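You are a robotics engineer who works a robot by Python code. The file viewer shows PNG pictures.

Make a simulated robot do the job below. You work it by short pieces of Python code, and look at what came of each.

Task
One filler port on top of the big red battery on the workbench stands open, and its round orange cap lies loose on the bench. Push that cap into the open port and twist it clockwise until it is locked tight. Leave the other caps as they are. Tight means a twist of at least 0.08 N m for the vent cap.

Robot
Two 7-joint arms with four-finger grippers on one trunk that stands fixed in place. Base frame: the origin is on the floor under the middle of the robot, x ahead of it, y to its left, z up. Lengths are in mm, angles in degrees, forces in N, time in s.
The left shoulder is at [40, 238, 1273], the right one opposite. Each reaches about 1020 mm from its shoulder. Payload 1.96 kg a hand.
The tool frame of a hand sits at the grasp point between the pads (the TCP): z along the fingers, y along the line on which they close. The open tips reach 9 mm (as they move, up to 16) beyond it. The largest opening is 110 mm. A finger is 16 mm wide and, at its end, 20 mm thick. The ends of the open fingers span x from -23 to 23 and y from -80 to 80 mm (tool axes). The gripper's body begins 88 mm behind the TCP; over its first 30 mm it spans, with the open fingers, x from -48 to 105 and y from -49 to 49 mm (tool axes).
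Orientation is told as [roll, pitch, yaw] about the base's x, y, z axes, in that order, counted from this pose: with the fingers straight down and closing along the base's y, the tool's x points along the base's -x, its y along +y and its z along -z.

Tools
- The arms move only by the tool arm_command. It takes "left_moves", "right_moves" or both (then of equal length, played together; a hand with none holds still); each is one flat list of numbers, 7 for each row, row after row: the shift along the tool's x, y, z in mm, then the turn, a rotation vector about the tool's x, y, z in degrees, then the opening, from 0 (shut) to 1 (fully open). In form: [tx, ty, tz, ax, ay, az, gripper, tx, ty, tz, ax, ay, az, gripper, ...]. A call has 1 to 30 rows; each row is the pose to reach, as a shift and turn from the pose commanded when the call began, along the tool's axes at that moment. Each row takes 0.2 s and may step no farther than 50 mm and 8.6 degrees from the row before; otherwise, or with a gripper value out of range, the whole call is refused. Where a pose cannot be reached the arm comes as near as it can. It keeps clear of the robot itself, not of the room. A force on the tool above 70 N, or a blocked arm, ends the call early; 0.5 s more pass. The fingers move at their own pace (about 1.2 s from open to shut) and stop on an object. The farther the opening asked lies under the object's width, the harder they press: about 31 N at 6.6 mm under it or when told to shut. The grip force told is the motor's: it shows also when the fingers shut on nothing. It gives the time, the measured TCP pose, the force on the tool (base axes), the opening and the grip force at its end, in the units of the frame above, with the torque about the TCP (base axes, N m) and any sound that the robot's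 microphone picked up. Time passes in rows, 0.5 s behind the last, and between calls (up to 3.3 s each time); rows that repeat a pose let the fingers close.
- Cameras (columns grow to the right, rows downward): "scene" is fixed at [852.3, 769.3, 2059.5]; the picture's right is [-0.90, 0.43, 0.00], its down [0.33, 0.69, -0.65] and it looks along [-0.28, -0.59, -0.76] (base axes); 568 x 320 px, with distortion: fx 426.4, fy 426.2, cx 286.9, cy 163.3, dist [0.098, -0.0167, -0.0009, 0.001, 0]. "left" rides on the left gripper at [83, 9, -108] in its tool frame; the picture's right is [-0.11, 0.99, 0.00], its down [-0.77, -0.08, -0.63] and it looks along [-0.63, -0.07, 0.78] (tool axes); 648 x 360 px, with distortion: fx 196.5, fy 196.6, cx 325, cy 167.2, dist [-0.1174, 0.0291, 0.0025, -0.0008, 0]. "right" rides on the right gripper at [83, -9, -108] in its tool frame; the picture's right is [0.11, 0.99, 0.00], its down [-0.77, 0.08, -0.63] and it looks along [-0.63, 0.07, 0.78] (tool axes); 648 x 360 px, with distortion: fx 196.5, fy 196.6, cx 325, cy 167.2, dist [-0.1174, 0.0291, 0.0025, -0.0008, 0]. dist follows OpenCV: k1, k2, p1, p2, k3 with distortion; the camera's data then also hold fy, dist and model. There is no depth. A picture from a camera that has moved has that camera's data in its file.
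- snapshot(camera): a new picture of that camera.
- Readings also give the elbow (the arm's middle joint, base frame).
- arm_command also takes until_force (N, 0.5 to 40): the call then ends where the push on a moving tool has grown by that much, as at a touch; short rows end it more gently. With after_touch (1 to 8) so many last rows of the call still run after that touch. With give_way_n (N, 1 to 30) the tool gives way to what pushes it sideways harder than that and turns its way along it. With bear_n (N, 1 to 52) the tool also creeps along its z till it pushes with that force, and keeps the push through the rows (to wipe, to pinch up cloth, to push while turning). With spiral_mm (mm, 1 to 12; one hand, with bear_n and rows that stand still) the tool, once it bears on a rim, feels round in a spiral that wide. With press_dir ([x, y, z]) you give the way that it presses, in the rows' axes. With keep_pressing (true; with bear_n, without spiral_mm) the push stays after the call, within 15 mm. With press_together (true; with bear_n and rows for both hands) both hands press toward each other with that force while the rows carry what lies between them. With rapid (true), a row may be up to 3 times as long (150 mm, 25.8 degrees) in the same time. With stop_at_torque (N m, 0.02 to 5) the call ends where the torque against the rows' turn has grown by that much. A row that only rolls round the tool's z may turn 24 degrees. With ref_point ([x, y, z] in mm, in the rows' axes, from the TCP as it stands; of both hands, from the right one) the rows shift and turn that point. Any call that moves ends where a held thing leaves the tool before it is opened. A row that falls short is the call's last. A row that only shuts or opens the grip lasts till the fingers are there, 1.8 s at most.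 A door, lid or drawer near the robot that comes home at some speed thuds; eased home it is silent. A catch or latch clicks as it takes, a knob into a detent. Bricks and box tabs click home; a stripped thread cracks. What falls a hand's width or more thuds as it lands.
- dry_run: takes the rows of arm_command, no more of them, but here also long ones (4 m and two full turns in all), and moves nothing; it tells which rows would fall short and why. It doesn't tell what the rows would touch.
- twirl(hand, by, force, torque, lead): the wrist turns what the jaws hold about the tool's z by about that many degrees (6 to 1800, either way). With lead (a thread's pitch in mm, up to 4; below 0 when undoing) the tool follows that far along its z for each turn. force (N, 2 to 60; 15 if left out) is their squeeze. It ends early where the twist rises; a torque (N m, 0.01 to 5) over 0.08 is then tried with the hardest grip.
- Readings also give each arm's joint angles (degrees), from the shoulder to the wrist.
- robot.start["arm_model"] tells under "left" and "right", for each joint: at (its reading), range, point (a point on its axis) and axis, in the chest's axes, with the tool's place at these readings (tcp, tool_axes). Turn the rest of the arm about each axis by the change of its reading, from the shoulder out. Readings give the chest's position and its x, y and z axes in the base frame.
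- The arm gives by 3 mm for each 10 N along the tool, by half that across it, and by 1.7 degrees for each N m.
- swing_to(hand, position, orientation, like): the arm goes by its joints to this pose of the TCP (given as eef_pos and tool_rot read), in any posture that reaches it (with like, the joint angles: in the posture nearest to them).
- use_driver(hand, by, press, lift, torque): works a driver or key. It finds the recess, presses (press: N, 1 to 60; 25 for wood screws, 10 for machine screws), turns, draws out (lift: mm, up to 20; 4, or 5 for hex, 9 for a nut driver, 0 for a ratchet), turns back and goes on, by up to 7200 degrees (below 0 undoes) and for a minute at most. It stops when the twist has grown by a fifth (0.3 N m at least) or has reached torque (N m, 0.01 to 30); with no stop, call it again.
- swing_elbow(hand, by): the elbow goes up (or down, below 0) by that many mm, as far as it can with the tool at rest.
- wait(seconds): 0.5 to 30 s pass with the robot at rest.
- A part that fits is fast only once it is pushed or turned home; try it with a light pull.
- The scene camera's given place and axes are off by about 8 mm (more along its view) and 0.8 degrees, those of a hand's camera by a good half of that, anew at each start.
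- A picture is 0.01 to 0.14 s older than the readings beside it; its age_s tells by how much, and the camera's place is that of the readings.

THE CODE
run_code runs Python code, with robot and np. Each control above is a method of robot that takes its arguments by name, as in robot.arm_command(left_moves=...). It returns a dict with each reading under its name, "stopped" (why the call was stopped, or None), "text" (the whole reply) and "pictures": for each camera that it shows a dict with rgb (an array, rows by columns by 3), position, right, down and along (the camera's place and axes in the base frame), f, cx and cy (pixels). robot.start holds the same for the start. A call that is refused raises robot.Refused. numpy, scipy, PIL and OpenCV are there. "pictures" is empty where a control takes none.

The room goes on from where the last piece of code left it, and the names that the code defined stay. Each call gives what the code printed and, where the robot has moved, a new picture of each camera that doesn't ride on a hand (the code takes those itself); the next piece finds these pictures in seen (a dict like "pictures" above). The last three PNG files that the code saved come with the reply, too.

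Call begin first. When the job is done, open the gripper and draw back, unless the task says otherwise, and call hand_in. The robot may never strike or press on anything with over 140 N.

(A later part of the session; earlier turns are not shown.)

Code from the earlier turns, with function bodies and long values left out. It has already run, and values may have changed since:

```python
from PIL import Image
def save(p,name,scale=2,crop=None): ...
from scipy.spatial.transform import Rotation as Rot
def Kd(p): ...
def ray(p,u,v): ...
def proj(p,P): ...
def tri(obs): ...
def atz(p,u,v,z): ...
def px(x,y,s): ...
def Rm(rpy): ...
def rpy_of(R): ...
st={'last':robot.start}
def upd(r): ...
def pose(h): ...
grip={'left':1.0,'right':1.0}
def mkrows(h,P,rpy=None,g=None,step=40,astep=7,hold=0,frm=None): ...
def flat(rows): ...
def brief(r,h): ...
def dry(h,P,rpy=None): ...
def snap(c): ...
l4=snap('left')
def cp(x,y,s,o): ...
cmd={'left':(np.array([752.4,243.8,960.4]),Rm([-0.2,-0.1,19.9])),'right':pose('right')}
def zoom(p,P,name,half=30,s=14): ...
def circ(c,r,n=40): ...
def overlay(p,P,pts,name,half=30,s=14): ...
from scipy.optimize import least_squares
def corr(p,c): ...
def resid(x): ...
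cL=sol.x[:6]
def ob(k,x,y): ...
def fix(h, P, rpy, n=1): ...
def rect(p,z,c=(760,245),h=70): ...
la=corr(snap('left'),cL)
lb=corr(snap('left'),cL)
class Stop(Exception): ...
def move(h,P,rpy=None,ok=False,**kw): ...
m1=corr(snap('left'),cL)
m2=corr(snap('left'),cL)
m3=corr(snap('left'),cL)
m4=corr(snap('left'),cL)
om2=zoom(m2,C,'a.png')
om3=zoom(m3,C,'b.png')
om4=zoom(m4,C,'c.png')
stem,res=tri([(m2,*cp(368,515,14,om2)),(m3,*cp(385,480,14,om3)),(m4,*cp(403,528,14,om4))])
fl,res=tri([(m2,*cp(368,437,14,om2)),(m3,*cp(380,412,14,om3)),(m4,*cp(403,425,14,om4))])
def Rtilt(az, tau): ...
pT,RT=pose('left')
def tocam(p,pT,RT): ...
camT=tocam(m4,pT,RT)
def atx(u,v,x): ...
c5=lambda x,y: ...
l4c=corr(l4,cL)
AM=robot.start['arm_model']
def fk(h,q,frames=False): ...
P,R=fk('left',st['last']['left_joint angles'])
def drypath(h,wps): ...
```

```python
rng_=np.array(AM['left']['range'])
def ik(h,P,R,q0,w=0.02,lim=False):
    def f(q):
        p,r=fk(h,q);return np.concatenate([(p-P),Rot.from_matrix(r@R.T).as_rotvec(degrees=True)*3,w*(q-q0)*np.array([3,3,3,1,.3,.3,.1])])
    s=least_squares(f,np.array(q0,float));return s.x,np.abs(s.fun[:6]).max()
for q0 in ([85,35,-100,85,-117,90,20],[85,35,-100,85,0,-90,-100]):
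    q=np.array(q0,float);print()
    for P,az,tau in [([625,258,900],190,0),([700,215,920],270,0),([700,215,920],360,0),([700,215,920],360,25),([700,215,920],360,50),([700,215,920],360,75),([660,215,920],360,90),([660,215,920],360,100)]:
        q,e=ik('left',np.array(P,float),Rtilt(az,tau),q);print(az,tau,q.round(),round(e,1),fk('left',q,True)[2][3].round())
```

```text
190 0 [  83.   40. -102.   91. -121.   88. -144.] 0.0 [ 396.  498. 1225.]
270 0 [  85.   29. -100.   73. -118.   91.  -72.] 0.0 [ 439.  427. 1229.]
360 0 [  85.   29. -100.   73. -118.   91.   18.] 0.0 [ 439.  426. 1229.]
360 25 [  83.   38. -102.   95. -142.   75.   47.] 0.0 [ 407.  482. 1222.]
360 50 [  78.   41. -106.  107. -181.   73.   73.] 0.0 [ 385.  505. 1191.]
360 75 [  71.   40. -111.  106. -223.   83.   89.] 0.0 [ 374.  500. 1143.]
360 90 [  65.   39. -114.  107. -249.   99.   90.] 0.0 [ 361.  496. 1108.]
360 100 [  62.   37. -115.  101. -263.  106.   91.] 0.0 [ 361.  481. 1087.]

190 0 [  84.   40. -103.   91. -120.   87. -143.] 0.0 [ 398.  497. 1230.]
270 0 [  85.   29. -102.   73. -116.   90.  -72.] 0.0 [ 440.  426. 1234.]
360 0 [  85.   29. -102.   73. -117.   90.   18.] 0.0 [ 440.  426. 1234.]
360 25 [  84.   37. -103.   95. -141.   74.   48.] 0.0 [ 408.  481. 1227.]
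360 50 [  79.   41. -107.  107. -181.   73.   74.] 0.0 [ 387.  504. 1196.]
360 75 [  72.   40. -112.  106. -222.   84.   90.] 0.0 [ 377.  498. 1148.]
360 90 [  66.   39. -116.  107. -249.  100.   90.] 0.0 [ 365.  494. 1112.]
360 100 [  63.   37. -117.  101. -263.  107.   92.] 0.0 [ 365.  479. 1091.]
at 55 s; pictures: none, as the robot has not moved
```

```python
def ikb(h,P,R,q0,w=0.05):
    rg=np.array(AM[h]['range'])
    def f(q):
        p,r=fk(h,q);return np.concatenate([(p-P),Rot.from_matrix(r@R.T).as_rotvec(degrees=True)*3,w*(q-q0)*np.array([3,3,3,1,.1,.1,.1])])
    s=least_squares(f,np.clip(np.array(q0,float),rg[:,0]+1,rg[:,1]-1),bounds=(rg[:,0],rg[:,1]));return s.x,np.abs(s.fun[:6]).max()
rs=np.random.RandomState(0);found=[]
for i in range(25):
    q0=np.array([85,30,-100,75,rs.uniform(-160,160),rs.uniform(-150,-20),rs.uniform(-170,170)])
    q,e=ikb('left',np.array([700,215,920.]),Rtilt(0,0),q0)
    if e<0.5 and q[5]<0: found.append(q)
print(np.round(found[:4]))
for path in ([(360,0),(360,25),(360,50),(360,75),(360,90),(360,100)],[(360,0),(315,0),(270,0),(230,0),(190,0)],[(0,0),(45,0),(90,0),(135,0),(180,0)]):
    q=found[0];print()
    for az,tau in path:
        q,e=ik('left',np.array([700,215,920.]),Rtilt(az,tau),q);print(az,tau,q.round(),round(e,1),fk('left',q,True)[2][3:].round().tolist())
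```

```text
[[  85.   29. -100.   73.  116.  -91. -108.]
 [  85.   29. -100.   73.  116.  -91. -108.]
 [  85.   29. -100.   73.  116.  -91. -108.]
 [  85.   29. -100.   73.  116.  -91. -108.]]

360 0 [  85.   29. -100.   73.  116.  -91. -108.] 0.0 [[440.0, 426.0, 1229.0], [539.0, 375.0, 1203.0], [700.0, 215.0, 1148.0], [700.0, 215.0, 1093.0]]
360 25 [  83.   38. -102.   95.   80.  -75.  -91.] 0.0 [[407.0, 482.0, 1222.0], [489.0, 409.0, 1189.0], [604.0, 215.0, 1127.0], [627.0, 215.0, 1077.0]]
360 50 [  78.   41. -106.  107.   40.  -73.  -66.] 0.0 [[385.0, 505.0, 1191.0], [450.0, 422.0, 1145.0], [526.0, 215.0, 1067.0], [568.0, 215.0, 1031.0]]
360 75 [  71.   40. -111.  106.    6.  -83.  -43.] 0.0 [[374.0, 500.0, 1143.0], [426.0, 418.0, 1082.0], [480.0, 215.0, 979.0], [533.0, 215.0, 965.0]]
360 90 [  66.   38. -113.  101.  -10.  -93.  -30.] 0.0 [[372.0, 484.0, 1112.0], [422.0, 409.0, 1041.0], [472.0, 215.0, 920.0], [527.0, 215.0, 920.0]]
360 100 [  63.   35. -114.   94.  -17. -100.  -22.] 0.0 [[373.0, 469.0, 1091.0], [422.0, 399.0, 1014.0], [476.0, 215.0, 880.0], [530.0, 215.0, 890.0]]

360 0 [  85.   29. -100.   73.  116.  -91. -108.] 0.0 [[440.0, 426.0, 1229.0], [539.0, 375.0, 1203.0], [700.0, 215.0, 1148.0], [700.0, 215.0, 1093.0]]
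315 0 [  85.   29. -100.   73.  116.  -91. -153.] 0.0 [[439.0, 426.0, 1229.0], [539.0, 375.0, 1203.0], [700.0, 215.0, 1148.0], [700.0, 215.0, 1093.0]]
270 0 [  85.   29. -100.   73.  116.  -91. -198.] 0.0 [[439.0, 427.0, 1229.0], [539.0, 375.0, 1203.0], [700.0, 216.0, 1148.0], [700.0, 215.0, 1093.0]]
230 0 [  85.   29. -100.   73.  116.  -91. -238.] 0.0 [[439.0, 427.0, 1229.0], [539.0, 375.0, 1203.0], [700.0, 216.0, 1148.0], [700.0, 216.0, 1093.0]]
190 0 [  85.   29. -100.   73.  116.  -91. -278.] 0.0 [[439.0, 427.0, 1229.0], [539.0, 375.0, 1203.0], [700.0, 216.0, 1148.0], [700.0, 216.0, 1093.0]]

0 0 [  85.   29. -100.   73.  116.  -91. -108.] 0.0 [[440.0, 426.0, 1229.0], [539.0, 375.0, 1203.0], [700.0, 215.0, 1148.0], [700.0, 215.0, 1093.0]]
45 0 [  85.   29. -100.   73.  116.  -91.  -63.] 0.0 [[440.0, 426.0, 1229.0], [539.0, 375.0, 1203.0], [700.0, 215.0, 1148.0], [700.0, 215.0, 1093.0]]
90 0 [  85.   29. -100.   73.  116.  -91.  -18.] 0.0 [[440.0, 426.0, 1229.0], [539.0, 375.0, 1203.0], [700.0, 216.0, 1148.0], [700.0, 216.0, 1093.0]]
135 0 [  85.   29. -100.   73.  116.  -91.   27.] 0.0 [[440.0, 426.0, 1229.0], [539.0, 375.0, 1203.0], [700.0, 216.0, 1148.0], [700.0, 216.0, 1093.0]]
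180 0 [  85.   29. -100.   73.  116.  -91.   72.] 0.0 [[440.0, 426.0, 1229.0], [539.0, 375.0, 1203.0], [700.0, 216.0, 1148.0], [700.0, 216.0, 1093.0]]
at 55 s; pictures: none, as the robot has not moved
```

```python
r=move('left',[540,300,1050],[0,0,10])
r=move('left',[520,400,1250],[0,0,10],hold=1)
q=np.array(r['left_joint angles']);q[4:]=[116,-100,27]
qf,e=ikb('left',np.array([520,400,1250.]),Rtilt(135,0),q);print(qf.round(),e)
try:
    r=upd(robot.swing_to(hand='left',position=[520,400,1250],orientation=[0,0,-45],like=[float(x) for x in qf]));brief(r,'left')
    cmd['left']=(np.array([520,400,1250.]),Rtilt(135,0))
except robot.Refused as ex: print('refused',ex)
```

```text
t 55.9 stop None | eef_pos=[537.2, 297.8, 1049.9] tool_rot=[-0.4, -0.1, 10.2] wrist_force=[0.1, -0.6, 0.4] ft_torque=[-0.04, 0.04, 0.01] opening=55.9 grip_force=2.8 joint angles=[99.6, 53.0, -102.4, 112.1, -117.1, 100.0, -142.5] elbow=[328.2, 573.5, 1315.2]
    ["left joints allow a turn about the tool's z of: [30.0, -340.0]"]
t 57.7 stop None | eef_pos=[516.6, 400.1, 1250.1] tool_rot=[-0.4, 0.2, 10.1] wrist_force=[-0.5, 0.6, 0.7] ft_torque=[0.02, -0.03, 0.02] opening=55.9 grip_force=2.9 joint angles=[125.0, 60.2, -106.4, 103.4, -113.3, 124.2, -170.8] elbow=[248.3, 607.7, 1409.3]
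    ["left joints allow a turn about the tool's z of: [0.0, -360.0]"]
[ 125.   60. -106.  103.  153. -124.   41.] 0.0024146133177303996
t 65.8 stop None | eef_pos=[520.3, 400.8, 1250.6] tool_rot=[-0.2, -0.1, -45.0] wrist_force=[0.2, 0.7, -0.9] ft_torque=[-0.01, -0.01, 0.0] opening=55.9 grip_force=3.4 joint angles=[125.7, 59.7, -107.6, 103.0, 153.1, -123.2, 40.0] elbow=[249.4, 603.1, 1410.7]
at 66 s; pictures: scene
```

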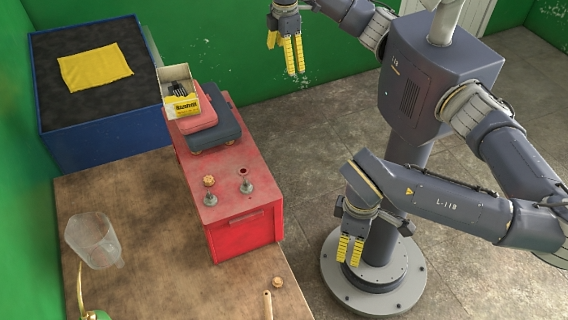

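```python
def j6axis(h,q):
    m=AM[h];R=np.eye(3)
    for i in range(5):
        a=np.array(m['axis'][i]);R=R@Rot.from_rotvec(a/np.linalg.norm(a)*(q[i]-m['at'][i]),degrees=True).as_matrix()
    return R@np.array(m['axis'][5])
q=np.array(st['last']['left_joint angles']);W=fk('left',q,True)[2][5];a6=j6axis('left',q);print(W.round(),a6.round(2))
def circ3(c,a,r,n=40):
    e1=np.cross(a,[0,0,1.]) if abs(a[2])<.9 else np.cross(a,[1.,0,0]);e1/=np.linalg.norm(e1);e2=np.cross(a,e1);t=np.linspace(0,2*np.pi,n,endpoint=False)
    return c+r*(np.outer(np.cos(t),e1)+np.outer(np.sin(t),e2))
overlay(seen['scene'],W,[W+np.outer(np.arange(-20,101,10),a6),circ3(W+50*a6,a6,45)],'a.png',half=70,s=7)
q=found[0]
for az,tau in [(0,0),(0,20),(0,40),(0,60),(0,75),(0,90)]:
    q,e=ik('left',np.array([690,215,915.]),Rtilt(az,tau),q);print(tau,fk('left',q,True)[2][5].round(),j6axis('left',q).round(2))
```

```text
[ 520.  401. 1478.] [-0.86 -0.07  0.5 ]
a.png [298 102]
0 [ 690.  215. 1143.] [-0.83 -0.25  0.5 ]
20 [ 612.  215. 1129.] [-0.98 -0.06  0.17]
40 [ 544.  215. 1090.] [-0.96  0.22 -0.15]
60 [ 493.  215. 1029.] [-0.79  0.49 -0.37]
75 [470. 215. 974.] [-0.63  0.64 -0.43]
90 [462. 215. 915.] [-0.5   0.75 -0.43]
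at 66 s; pictures: a.png
```

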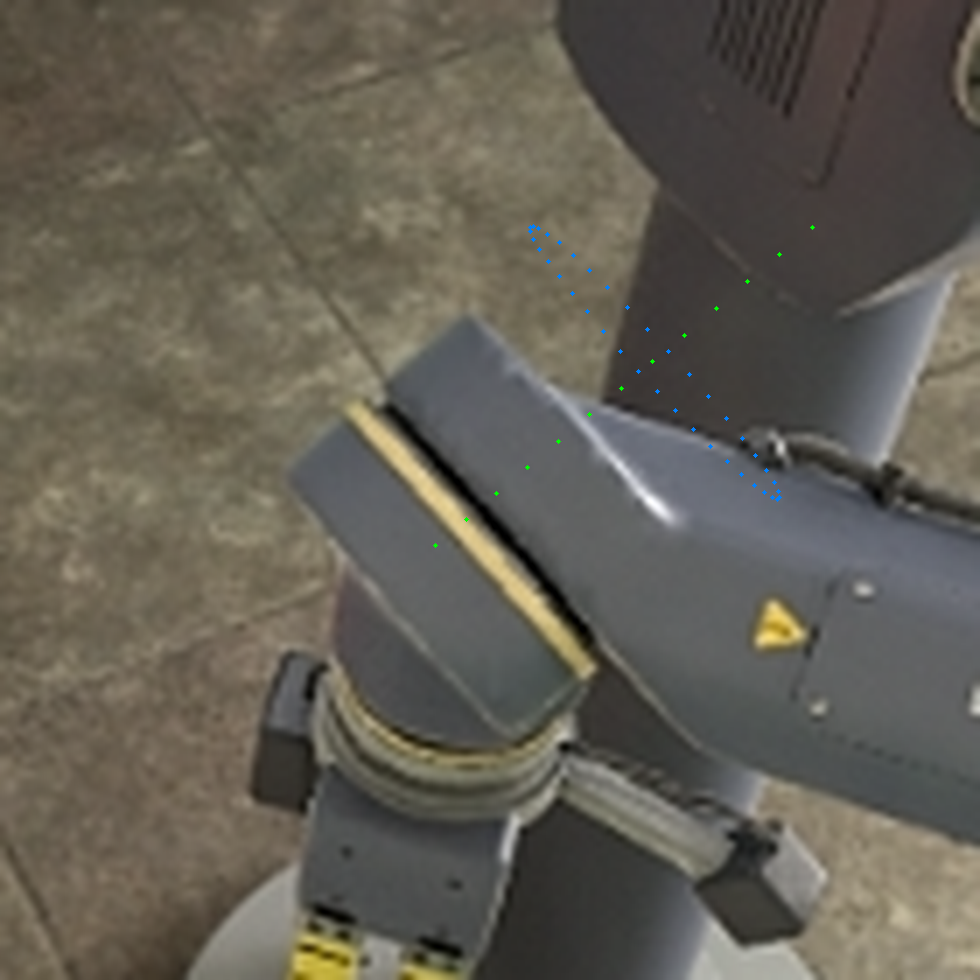

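```python
def mv(h,P,az,tau=0,**kw): return move(h,P,list(rpy_of(Rtilt(az,tau))),**kw)
def uvec(az): a=np.radians(az);return np.array([np.cos(a),np.sin(a),0])
capU=np.array([639.2,258.2,884])
tgt=capU+15*uvec(190)
r=mv('left',[600,290,1050],190)
r=mv('left',[tgt[0],tgt[1],935],190,g=0.42,step=25,hold=2)
n1=corr(snap('left'),cL)
overlay(n1,stem-[0,0,10],[circ(capU+[0,0,25],8),circ(capU+[0,0,16],15.5)],'a.png',half=70,s=7)
print(tgt)
```

```text
t 67.9 stop None | eef_pos=[600.4, 290.7, 1051.3] tool_rot=[-0.1, 0.1, 9.9] wrist_force=[-0.2, -0.6, -0.1] ft_torque=[-0.04, -0.03, 0.07] opening=55.9 grip_force=2.6 joint angles=[107.3, 44.8, -115.4, 99.5, 127.0, -89.9, 87.1] elbow=[366.4, 528.3, 1356.7]
    ["left joints allow a turn about the tool's z of: [300.0, -100.0]"]
t 69.5 stop None | eef_pos=[624.1, 254.4, 935.4] tool_rot=[-0.1, 0.1, 9.9] wrist_force=[0.6, 0.3, 0.4] ft_torque=[0.0, -0.02, 0.0] opening=46.9 grip_force=3.2 joint angles=[94.7, 38.5, -114.7, 92.8, 116.1, -80.5, 85.6] elbow=[403.1, 488.3, 1289.6]
    ["left joints allow a turn about the tool's z of: [270.0, -100.0]"]
a.png [257  79]
[624.4278837  255.59527733 884.        ]
at 69 s; pictures: scene, a.png
```

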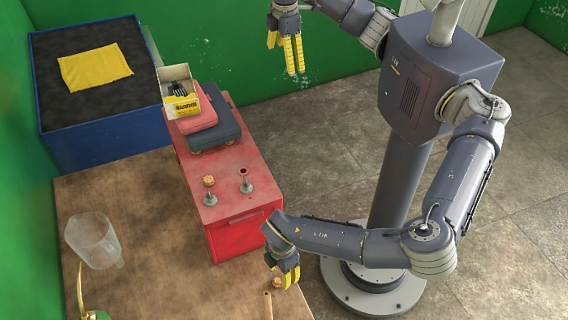

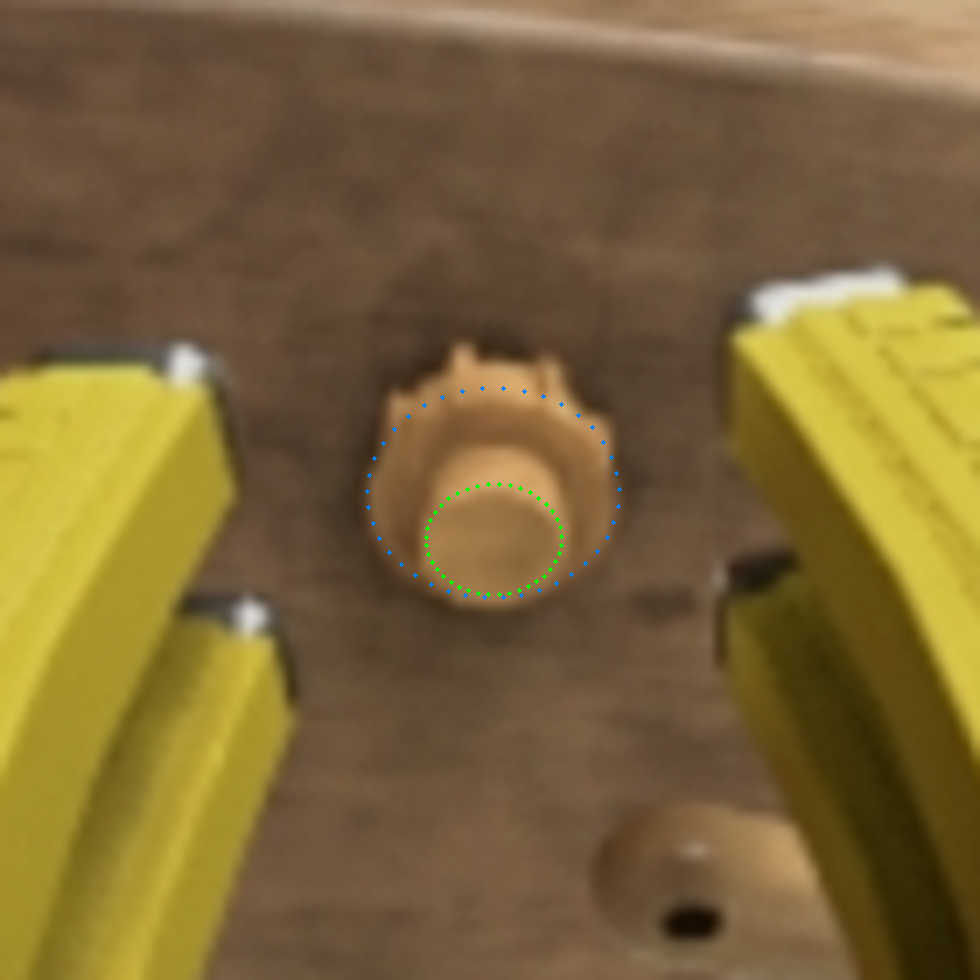

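```python
r=mv('left',[tgt[0],tgt[1]+0.8,905],190,step=10)
r=mv('left',[tgt[0],tgt[1]+0.8,890],190,step=1.2,until_force=3,ok=True)
zt=r['left_eef_pos'][2]
r=mv('left',[tgt[0],tgt[1]+0.8,zt+1.2],190,hold=2)
n2=corr(snap('left'),cL)
pT,RT=pose('left')
ptsT=[np.array([[x,y,0] for x in (-23,-15,-7,7,15,23) for y in (-23.4,23.4)])@RT.T+pT]
overlay(n2,stem-[0,0,10],[circ(capU+[0,0,25],8),circ(capU+[0,0,16],15.5)]+ptsT,'a.png',half=60,s=8)
```

```text
t 70.6 stop None | eef_pos=[623.5, 255.6, 904.0] tool_rot=[-0.1, 0.1, 9.9] wrist_force=[0.5, 0.2, -0.7] ft_torque=[-0.03, 0.02, 0.03] opening=46.9 grip_force=2.9 joint angles=[91.6, 37.9, -114.7, 91.1, 113.3, -78.3, 84.6] elbow=[407.4, 490.7, 1269.3]
    ["left joints allow a turn about the tool's z of: [270.0, -100.0]"]
t 73.2 stop stopped in row 11 (left hand): the force on the tool changed by as much as was asked; the commanded pose now lies on the row's line, as far along as the tool got | eef_pos=[623.0, 255.0, 896.4] tool_rot=[-0.1, 0.1, 9.9] wrist_force=[-0.4, -1.2, 0.4] ft_torque=[0.0, -0.01, 0.0] opening=46.9 grip_force=3.2 joint angles=[90.8, 37.8, -114.6, 90.7, 112.4, -77.7, 84.5] elbow=[409.4, 487.6, 1265.1]
    ["left joints allow a turn about the tool's z of: [260.0, -100.0]", "stopped in row 11 (left hand): the force on the tool changed by as much as was asked; the commanded pose now lies on the row's line, as far along as the tool got"]
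t 74.0 stop None | eef_pos=[624.8, 259.1, 896.3] tool_rot=[0.2, -0.1, 9.9] wrist_force=[0.2, -0.8, -0.3] ft_torque=[0.03, -0.02, -0.02] opening=46.9 grip_force=3.1 joint angles=[90.9, 37.8, -114.7, 90.5, 112.3, -77.9, 84.6] elbow=[406.4, 484.2, 1264.1]
    ["left joints allow a turn about the tool's z of: [260.0, -100.0]"]
a.png [265 115]
at 74 s; pictures: scene, a.png
```

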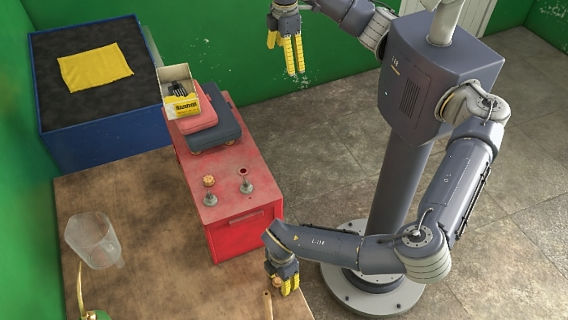

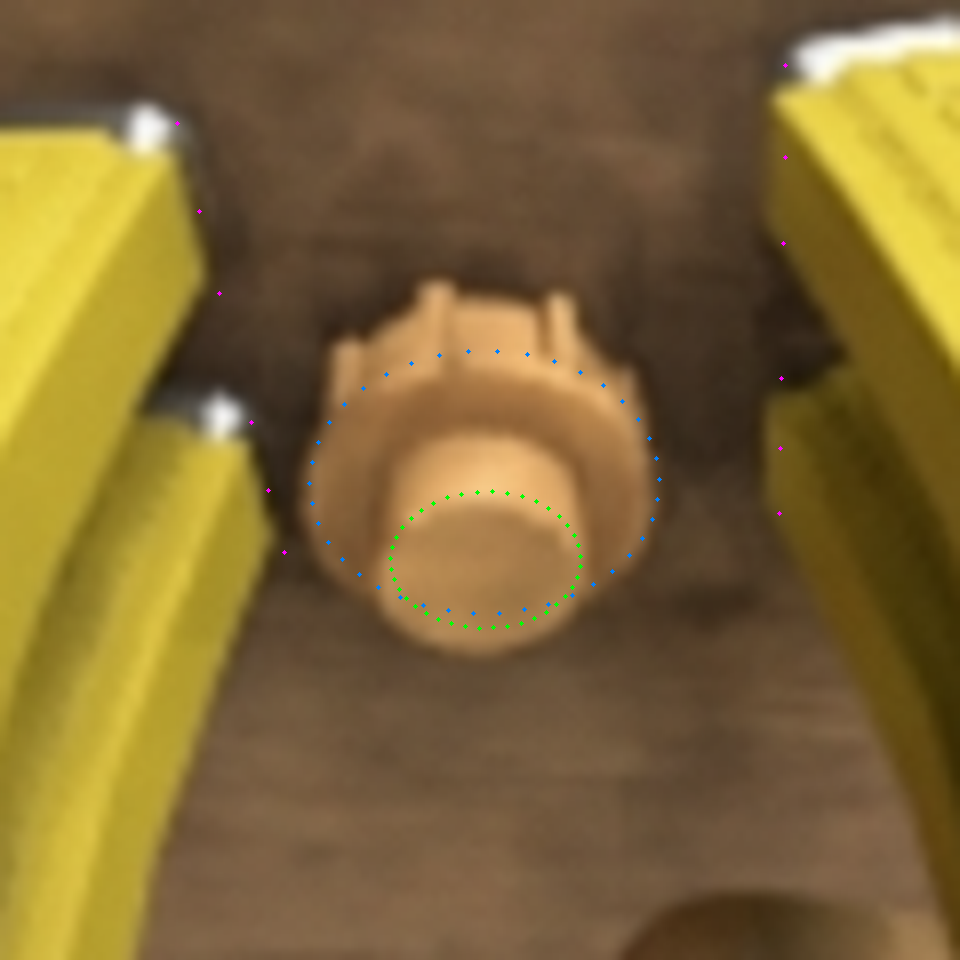

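```python
def rel(h,d=(0,0,0),**kw):
    # shift in base axes from the commanded pose
    return move(h,cmd[h][0]+np.array(d,float),None,**kw)
def tv(h,x=0,y=0,z=0): return cmd[h][1]@np.array([x,y,z],float)
r=rel('left',tv('left',0,-3.5,-0.6),hold=2)
r=rel('left',g=0.32,hold=2)
n3=corr(snap('left'),cL);save(n3,'a.png',8,(265,115,385,235))
r=rel('left',g=0.23,hold=3)
n4=corr(snap('left'),cL);save(n4,'b.png',8,(265,115,385,235))
```

```text
t 74.6 stop None | eef_pos=[625.6, 254.3, 898.6] tool_rot=[0.3, -0.2, 10.0] wrist_force=[0.2, -0.5, -0.3] ft_torque=[0.01, -0.02, 0.01] opening=46.9 grip_force=4.0 joint angles=[91.0, 37.3, -114.7, 90.5, 112.4, -78.0, 85.0] elbow=[409.6, 483.1, 1265.6]
    ["left joints allow a turn about the tool's z of: [270.0, -100.0]"]
t 76.2 stop None | eef_pos=[625.7, 254.2, 898.7] tool_rot=[0.3, -0.2, 9.9] wrist_force=[-0.1, -0.1, 0.2] ft_torque=[-0.01, 0.01, -0.01] opening=36.4 grip_force=4.0 joint angles=[91.0, 37.3, -114.7, 90.5, 112.4, -78.0, 85.0] elbow=[409.6, 483.1, 1265.6]
    ["left joints allow a turn about the tool's z of: [270.0, -100.0]"]
t 77.6 stop None | eef_pos=[625.7, 254.1, 899.0] tool_rot=[0.2, -0.2, 10.0] wrist_force=[0.0, -0.7, 0.7] ft_torque=[-0.01, -0.01, 0.02] opening=29.0 grip_force=10.9 joint angles=[91.0, 37.4, -114.7, 90.5, 112.4, -78.0, 85.0] elbow=[409.6, 483.1, 1265.6]
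    ["left joints allow a turn about the tool's z of: [270.0, -100.0]"]
at 78 s; pictures: scene, a.png, b.png
```

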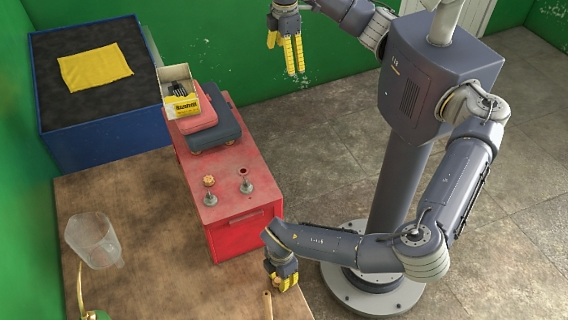

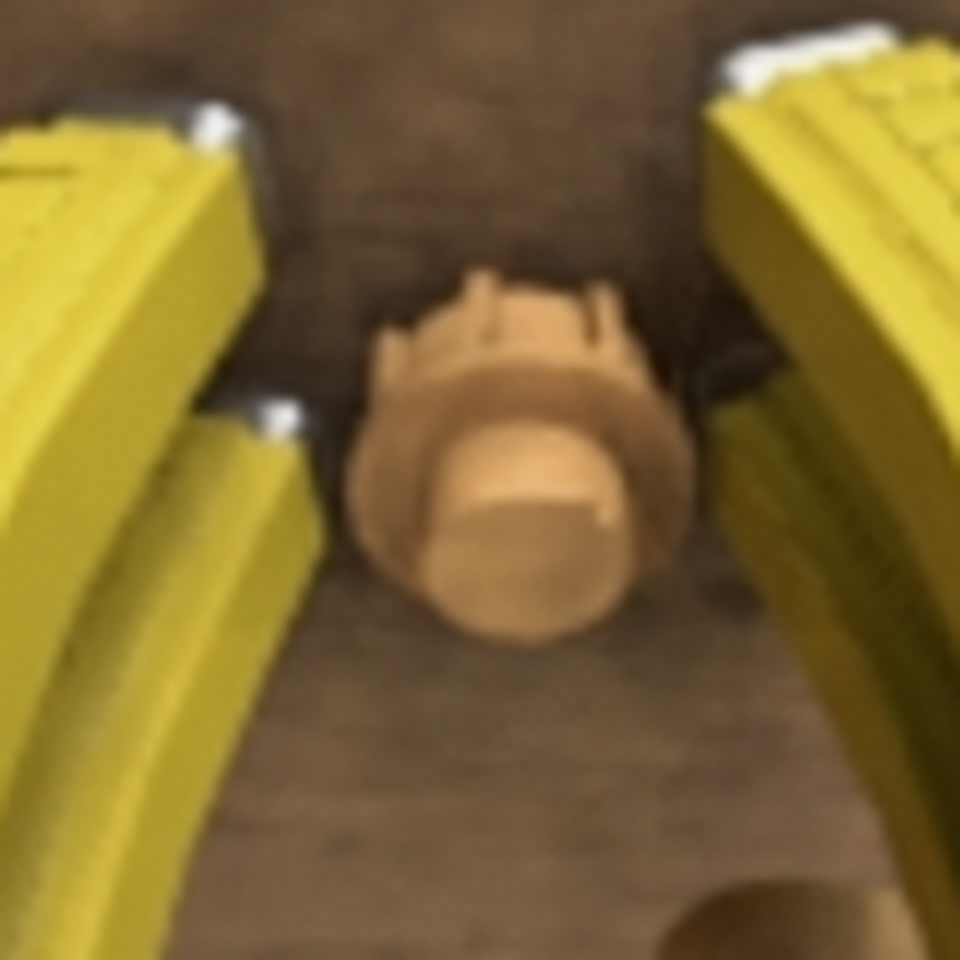

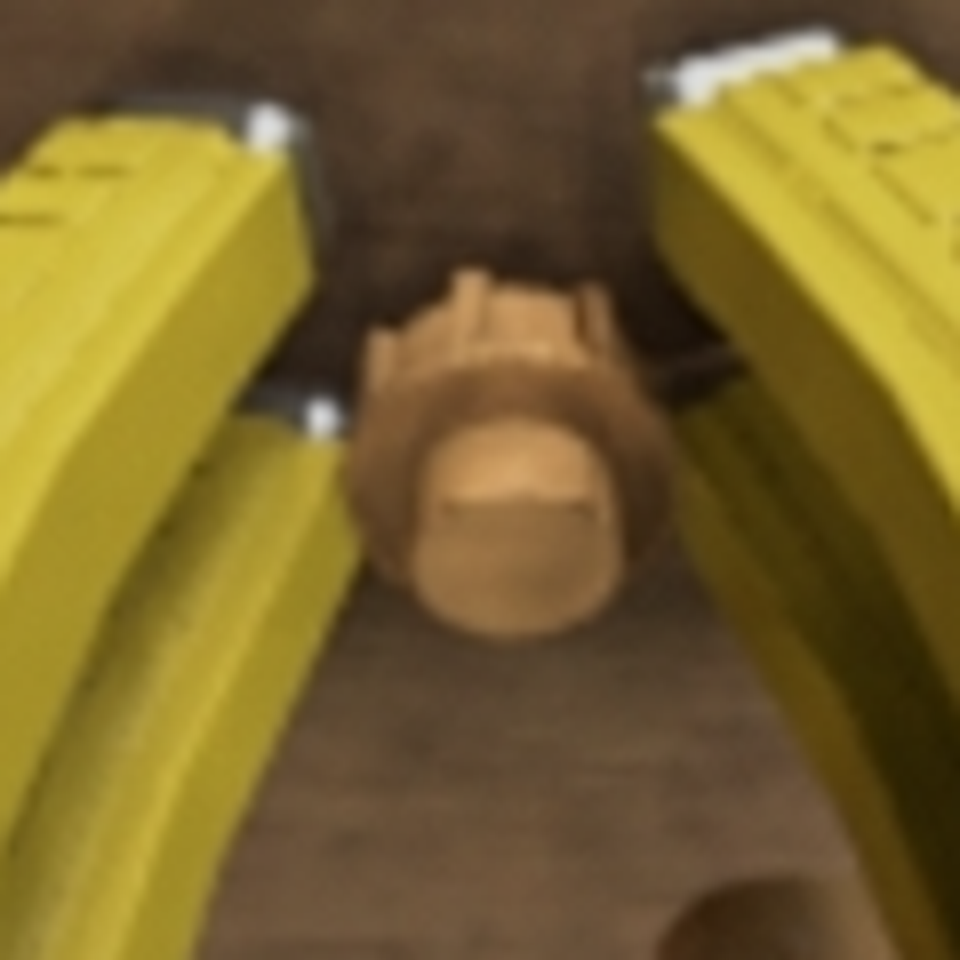

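```python
def capshot(name=None):
    p=corr(snap('left'),cL)
    if name: save(p,name,8,(265,115,385,235))
    return p
def strip(ps,name,box=(280,120,375,215),s=5):
    Image.fromarray(np.hstack([np.array(Image.fromarray(p['rgb']).crop(box).resize(((box[2]-box[0])*s,(box[3]-box[1])*s),Image.LANCZOS)) for p in ps])).save(name)
r=rel('left',(0,0,8),step=4,hold=2)
r=upd(robot.wait(seconds=2));brief(r,'left')
n5=capshot()
assert r['left_opening']>26
r=mv('left',[635,220,908],185,step=8)
r=mv('left',[700,215,908],180,step=8)
n6=capshot()
strip([n4,n5,n6],'a.png')
```

```text
t 78.5 stop None | eef_pos=[626.9, 254.1, 906.3] tool_rot=[0.3, -0.2, 9.9] wrist_force=[-0.5, 0.2, -0.2] ft_torque=[0.03, 0.0, -0.01] opening=29.0 grip_force=10.6 joint angles=[91.9, 37.6, -114.7, 91.1, 113.1, -78.7, 85.3] elbow=[409.8, 484.1, 1270.8]
    ["left joints allow a turn about the tool's z of: [270.0, -100.0]"]
t 80.5 stop None | eef_pos=[626.9, 254.0, 906.2] tool_rot=[0.3, -0.2, 10.0] wrist_force=[-0.9, -0.7, -0.2] ft_torque=[0.03, 0.03, -0.01] opening=29.0 grip_force=10.9 joint angles=[91.9, 37.6, -114.7, 91.0, 113.1, -78.7, 85.3] elbow=[409.8, 484.1, 1270.8]
t 82.0 stop None | eef_pos=[638.2, 220.0, 907.6] tool_rot=[0.3, -0.1, 5.2] wrist_force=[0.8, -0.9, -0.3] ft_torque=[-0.02, -0.01, -0.01] opening=29.0 grip_force=11.1 joint angles=[91.2, 33.5, -113.6, 88.5, 114.1, -79.6, 82.4] elbow=[425.0, 457.4, 1268.7]
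    ["left joints allow a turn about the tool's z of: [260.0, -100.0]"]
t 84.2 stop None | eef_pos=[699.6, 215.4, 907.3] tool_rot=[0.2, -0.1, 0.3] wrist_force=[-0.4, 0.5, 0.2] ft_torque=[0.01, 0.03, -0.02] opening=29.0 grip_force=11.0 joint angles=[88.4, 27.8, -109.8, 72.7, 118.6, -82.9, 68.4] elbow=[443.2, 417.0, 1251.2]
    ["left joints allow a turn about the tool's z of: [250.0, -120.0]"]
at 84 s; pictures: scene, a.png
```

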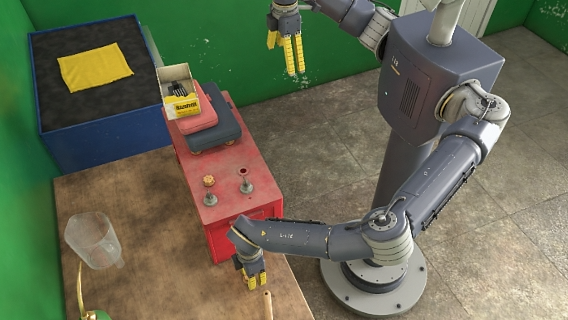

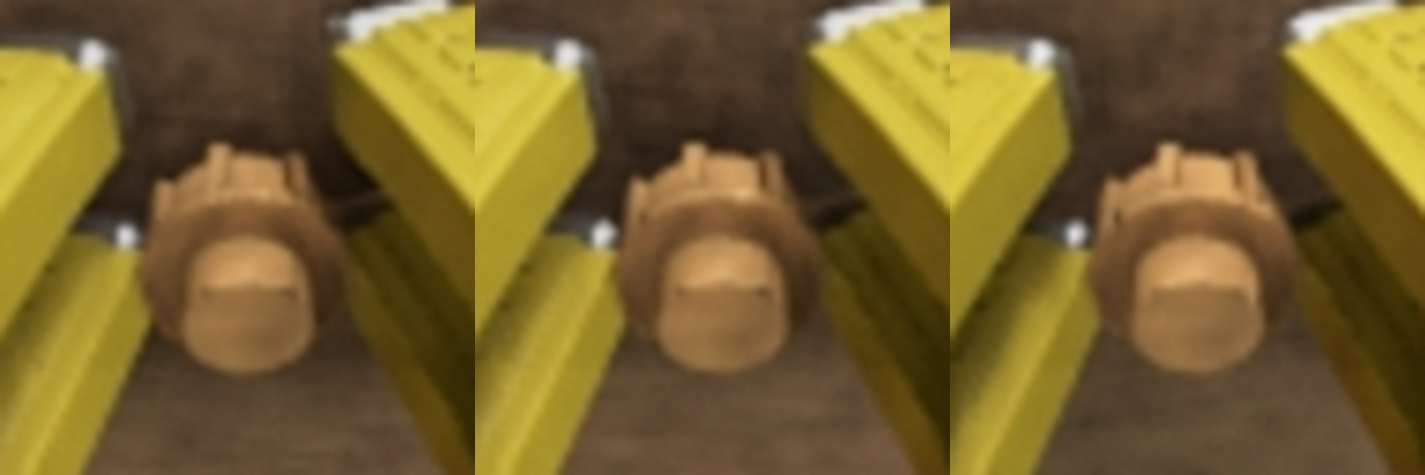

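```python
r=mv('left',[700,215,912],90,astep=6)
r=mv('left',[695,215,915],0,astep=6)
n7=capshot()
r=mv('left',[692,215,926],0,30,astep=3)
n8=capshot()
r=mv('left',[690,213,928],0,55,astep=3,hold=1)
n9=capshot()
strip([n7,n8,n9],'a.png');save(n9,'l.png')
```

```text
t 87.6 stop None | eef_pos=[699.7, 215.7, 911.8] tool_rot=[-0.1, 0.1, -89.8] wrist_force=[0.1, 0.3, -0.6] ft_torque=[0.0, 0.05, -0.02] opening=29.0 grip_force=11.2 joint angles=[81.9, 29.3, -96.4, 72.7, 114.2, -93.3, -17.7] elbow=[437.0, 427.7, 1213.8]
    ["left joints allow a turn about the tool's z of: [160.0, -210.0]"]
t 91.3 stop None | eef_pos=[696.8, 216.0, 912.6] tool_rot=[0.0, -0.1, -180.0] wrist_force=[0.9, 0.3, 0.0] ft_torque=[-0.02, 0.02, -0.04] opening=29.0 grip_force=10.5 joint angles=[76.1, 30.0, -85.0, 74.1, 110.8, -102.3, -104.0] elbow=[428.6, 431.9, 1177.7]
    ["left joints allow a turn about the tool's z of: [70.0, -300.0]"]
t 93.9 stop None | eef_pos=[693.5, 215.7, 925.5] tool_rot=[-0.3, 30.3, -179.7] wrist_force=[0.6, -1.0, -0.6] ft_torque=[0.0, -0.03, -0.02] opening=29.0 grip_force=10.8 joint angles=[70.3, 39.8, -84.1, 100.3, 71.3, -85.8, -89.3] elbow=[379.7, 496.5, 1153.1]
    ["left joints allow a turn about the tool's z of: [90.0, -320.0]"]
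t 96.0 stop None | eef_pos=[692.1, 214.8, 927.7] tool_rot=[0.2, 55.0, -179.7] wrist_force=[0.0, -0.4, -0.4] ft_torque=[0.0, 0.01, 0.01] opening=29.0 grip_force=11.0 joint angles=[60.1, 42.9, -82.8, 109.7, 33.6, -80.4, -76.3] elbow=[343.0, 516.7, 1105.7]
    ["left joints allow a turn about the tool's z of: [140.0, -250.0]"]
at 96 s; pictures: scene, a.png, l.png
```

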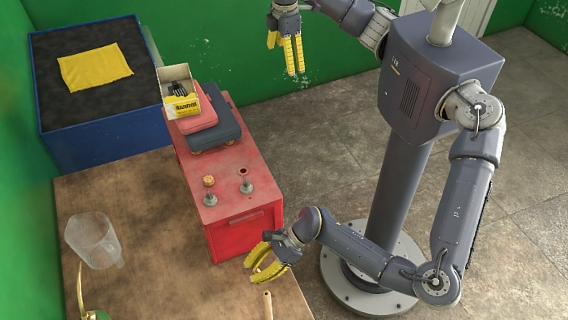

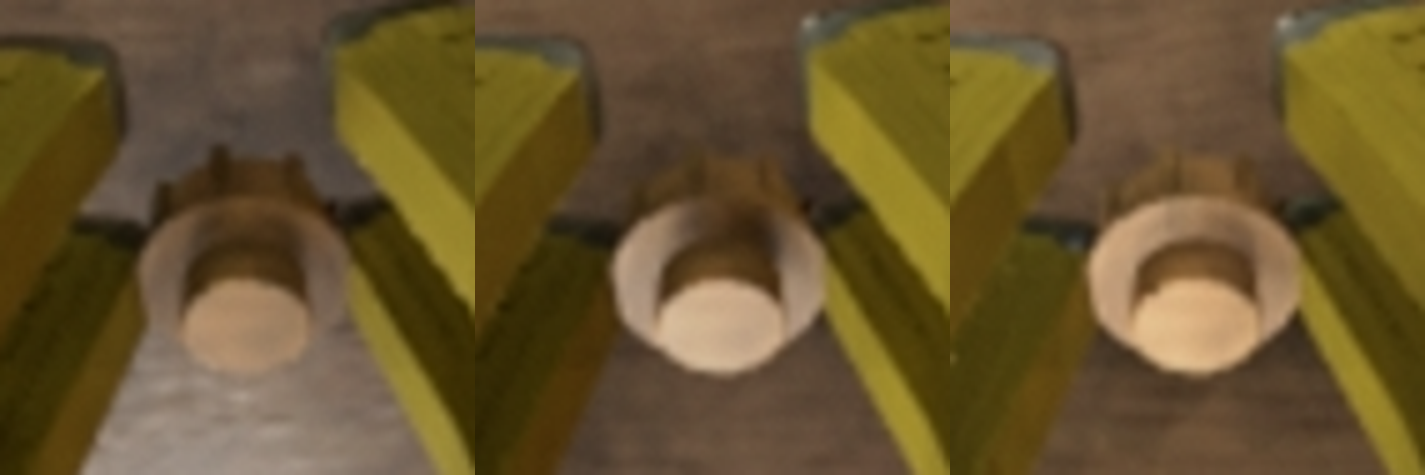

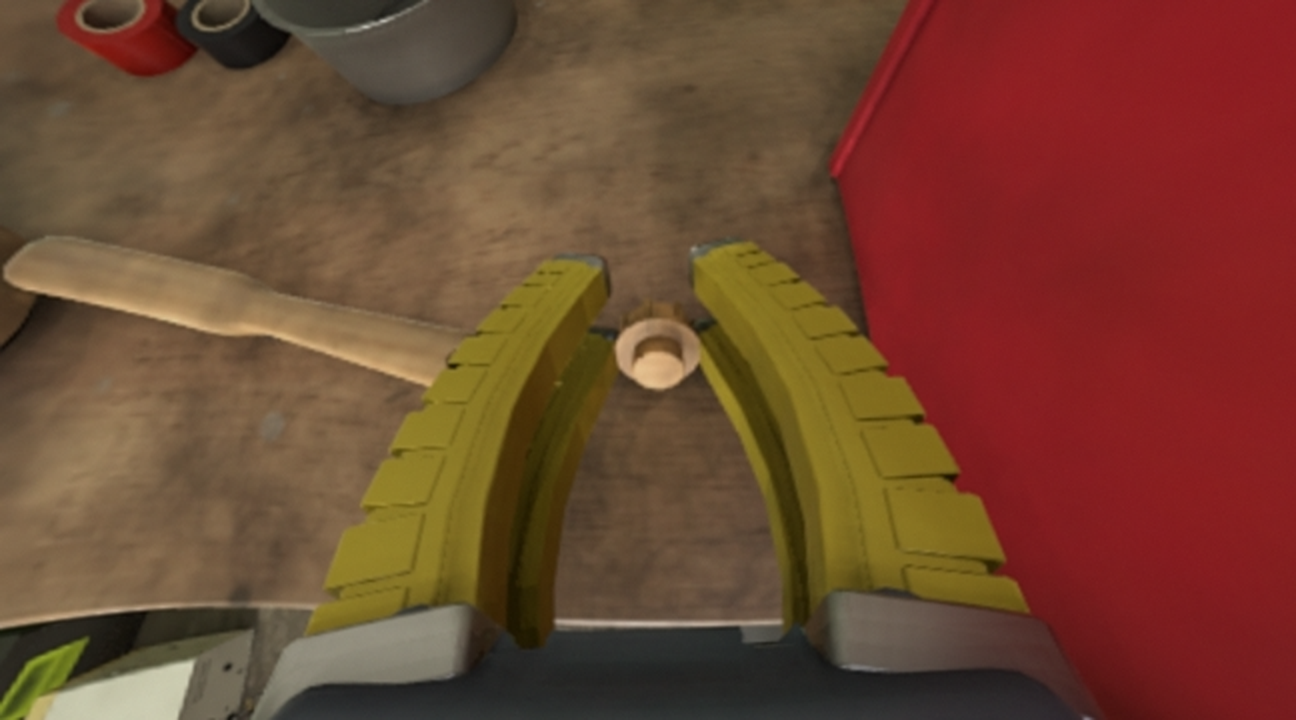

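```python
r=mv('left',[688,209,926],0,77,astep=3,hold=1)
r=mv('left',[688,209,913],0,77,step=0.7,until_force=1.5,ok=True)
n10=capshot('a.png')
```

```text
t 97.9 stop None | eef_pos=[688.9, 211.1, 926.4] tool_rot=[-1.0, 77.1, 179.4] wrist_force=[-0.2, -0.1, 0.4] ft_torque=[0.01, 0.03, 0.02] opening=29.0 grip_force=11.0 joint angles=[50.0, 41.8, -82.7, 108.1, -2.1, -78.2, -63.4] elbow=[314.1, 507.5, 1053.4]
    ["left joints allow a turn about the tool's z of: [160.0, -250.0]"]
t 102.1 stop None | eef_pos=[688.7, 211.5, 912.5] tool_rot=[-0.9, 77.1, 179.4] wrist_force=[0.2, 0.4, -0.1] ft_torque=[0.02, 0.0, -0.02] opening=29.0 grip_force=10.7 joint angles=[49.2, 41.3, -83.0, 106.6, -3.8, -77.4, -62.6] elbow=[309.6, 506.8, 1045.8]
    ["left joints allow a turn about the tool's z of: [160.0, -250.0]"]
at 102 s; pictures: scene, a.png
```

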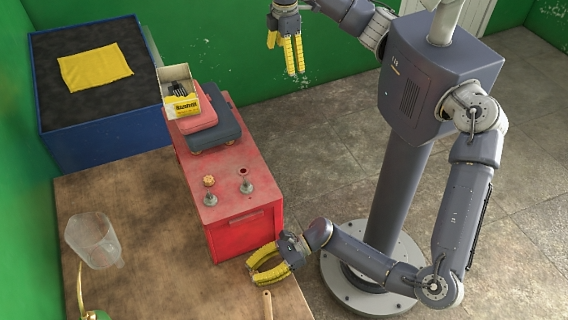

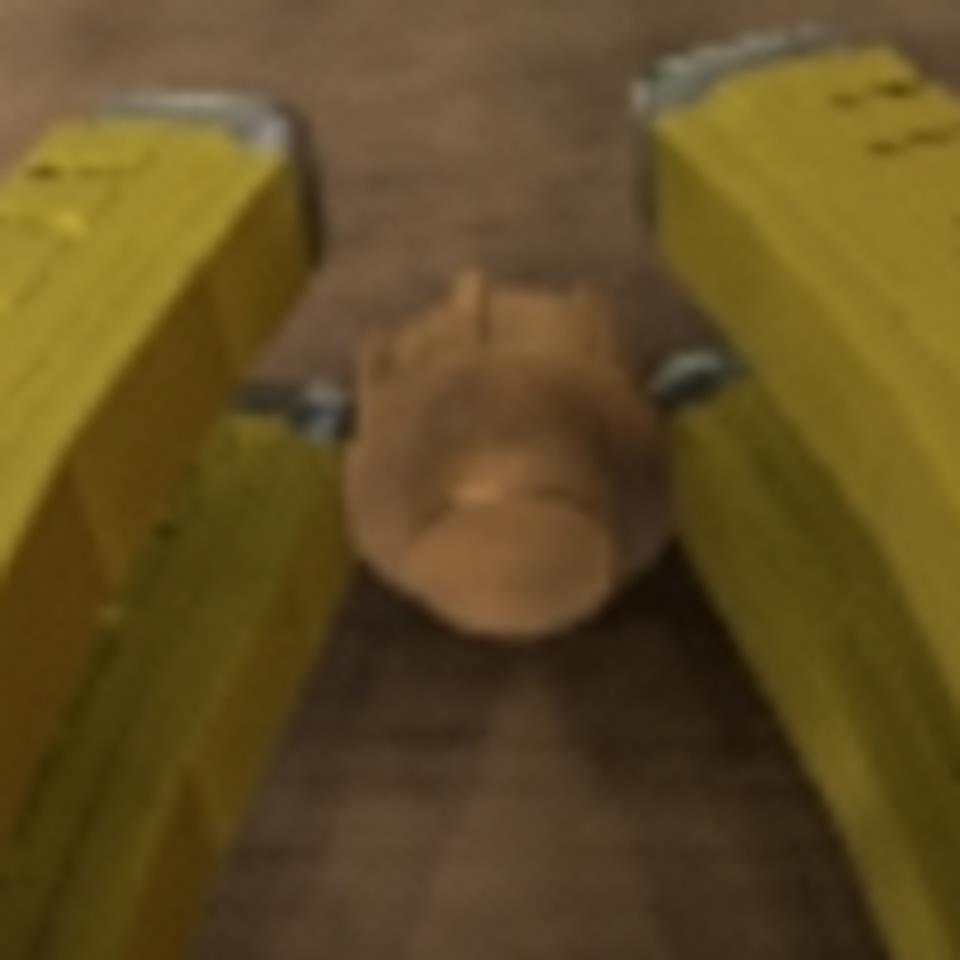

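```python
r=mv('left',[688,209,906],0,77,step=0.5,until_force=1.5,ok=True)
n11=capshot();strip([n10,n11],'a.png')
```

```text
t 103.1 stop stopped in row 3 (left hand): the force on the tool changed by as much as was asked; the commanded pose now lies on the row's line, as far along as the tool got | eef_pos=[688.7, 211.4, 912.4] tool_rot=[-0.9, 77.0, 179.4] wrist_force=[0.4, 0.0, 0.9] ft_torque=[-0.02, 0.01, 0.02] opening=29.0 grip_force=10.3 joint angles=[49.2, 41.3, -83.0, 106.6, -3.8, -77.3, -62.7] elbow=[310.8, 505.7, 1044.8]
    ["left joints allow a turn about the tool's z of: [160.0, -250.0]", "stopped in row 3 (left hand): the force on the tool changed by as much as was asked; the commanded pose now lies on the row's line, as far along as the tool got"]
at 103 s; pictures: scene, a.png
```

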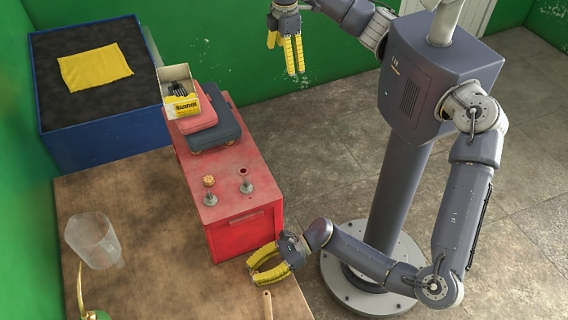

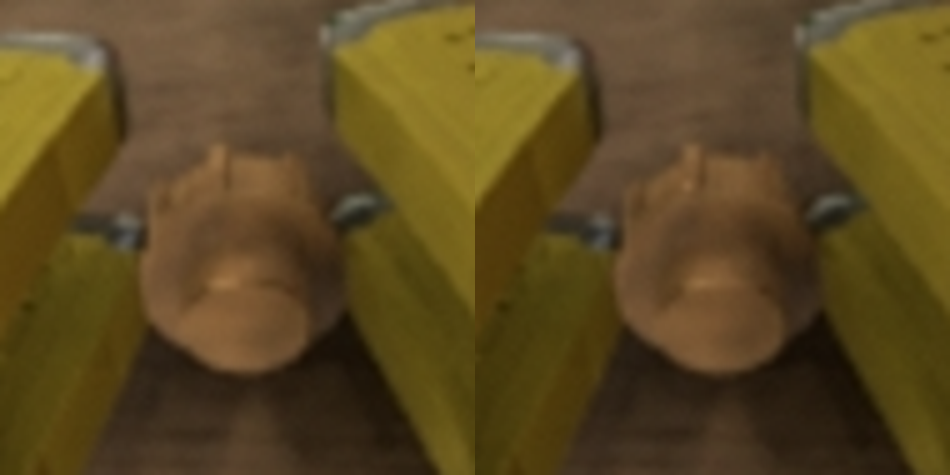

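```python
r=rel('left',(0,0,-4),step=0.4,until_force=3,ok=True)
n11=capshot()
assert r['stopped']
r=rel('left',(0,0,0.5),hold=1)
r=rel('left',g=0.37,hold=3)
n12=capshot()
r=rel('left',(0,0,30),step=6,hold=1)
n13=capshot()
strip([n11,n12],'a.png');save(n13,'l.png',4,(230,100,430,300))
```

```text
t 104.7 stop stopped in row 5 (left hand): the force on the tool changed by as much as was asked; the commanded pose now lies on the row's line, as far along as the tool got | eef_pos=[690.4, 209.9, 912.0] tool_rot=[-0.9, 77.0, 179.4] wrist_force=[0.2, 0.6, 0.8] ft_torque=[0.01, 0.01, -0.03] opening=29.0 grip_force=10.9 joint angles=[49.1, 41.2, -82.9, 106.6, -3.8, -77.4, -62.7] elbow=[308.8, 506.1, 1044.2]
    ["left joints allow a turn about the tool's z of: [160.0, -250.0]", "stopped in row 5 (left hand): the force on the tool changed by as much as was asked; the commanded pose now lies on the row's line, as far along as the tool got"]
t 105.1 stop None | eef_pos=[689.2, 209.8, 912.6] tool_rot=[-0.9, 77.0, 179.4] wrist_force=[0.6, -0.3, 0.1] ft_torque=[-0.01, 0.0, 0.0] opening=29.0 grip_force=10.3 joint angles=[49.1, 41.2, -82.9, 106.7, -3.7, -77.4, -62.8] elbow=[308.8, 506.1, 1044.2]
    ["left joints allow a turn about the tool's z of: [160.0, -250.0]"]
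t 106.5 stop None | eef_pos=[689.2, 210.0, 912.8] tool_rot=[-0.9, 77.0, 179.4] wrist_force=[-0.7, -0.1, -0.4] ft_torque=[-0.03, 0.0, 0.02] opening=42.0 grip_force=3.2 joint angles=[49.1, 41.2, -82.9, 106.7, -3.7, -77.4, -62.8] elbow=[308.8, 506.1, 1044.2]
    ["left joints allow a turn about the tool's z of: [160.0, -250.0]"]
t 107.8 stop None | eef_pos=[691.4, 210.0, 941.8] tool_rot=[-1.0, 77.1, 179.3] wrist_force=[-0.5, -1.1, 0.7] ft_torque=[0.0, -0.03, 0.0] opening=42.0 grip_force=3.0 joint angles=[50.7, 42.2, -81.5, 109.8, 0.1, -79.2, -65.2] elbow=[312.3, 510.8, 1056.7]
    ["left joints allow a turn about the tool's z of: [160.0, -250.0]"]
at 108 s; pictures: scene, a.png, l.png
```

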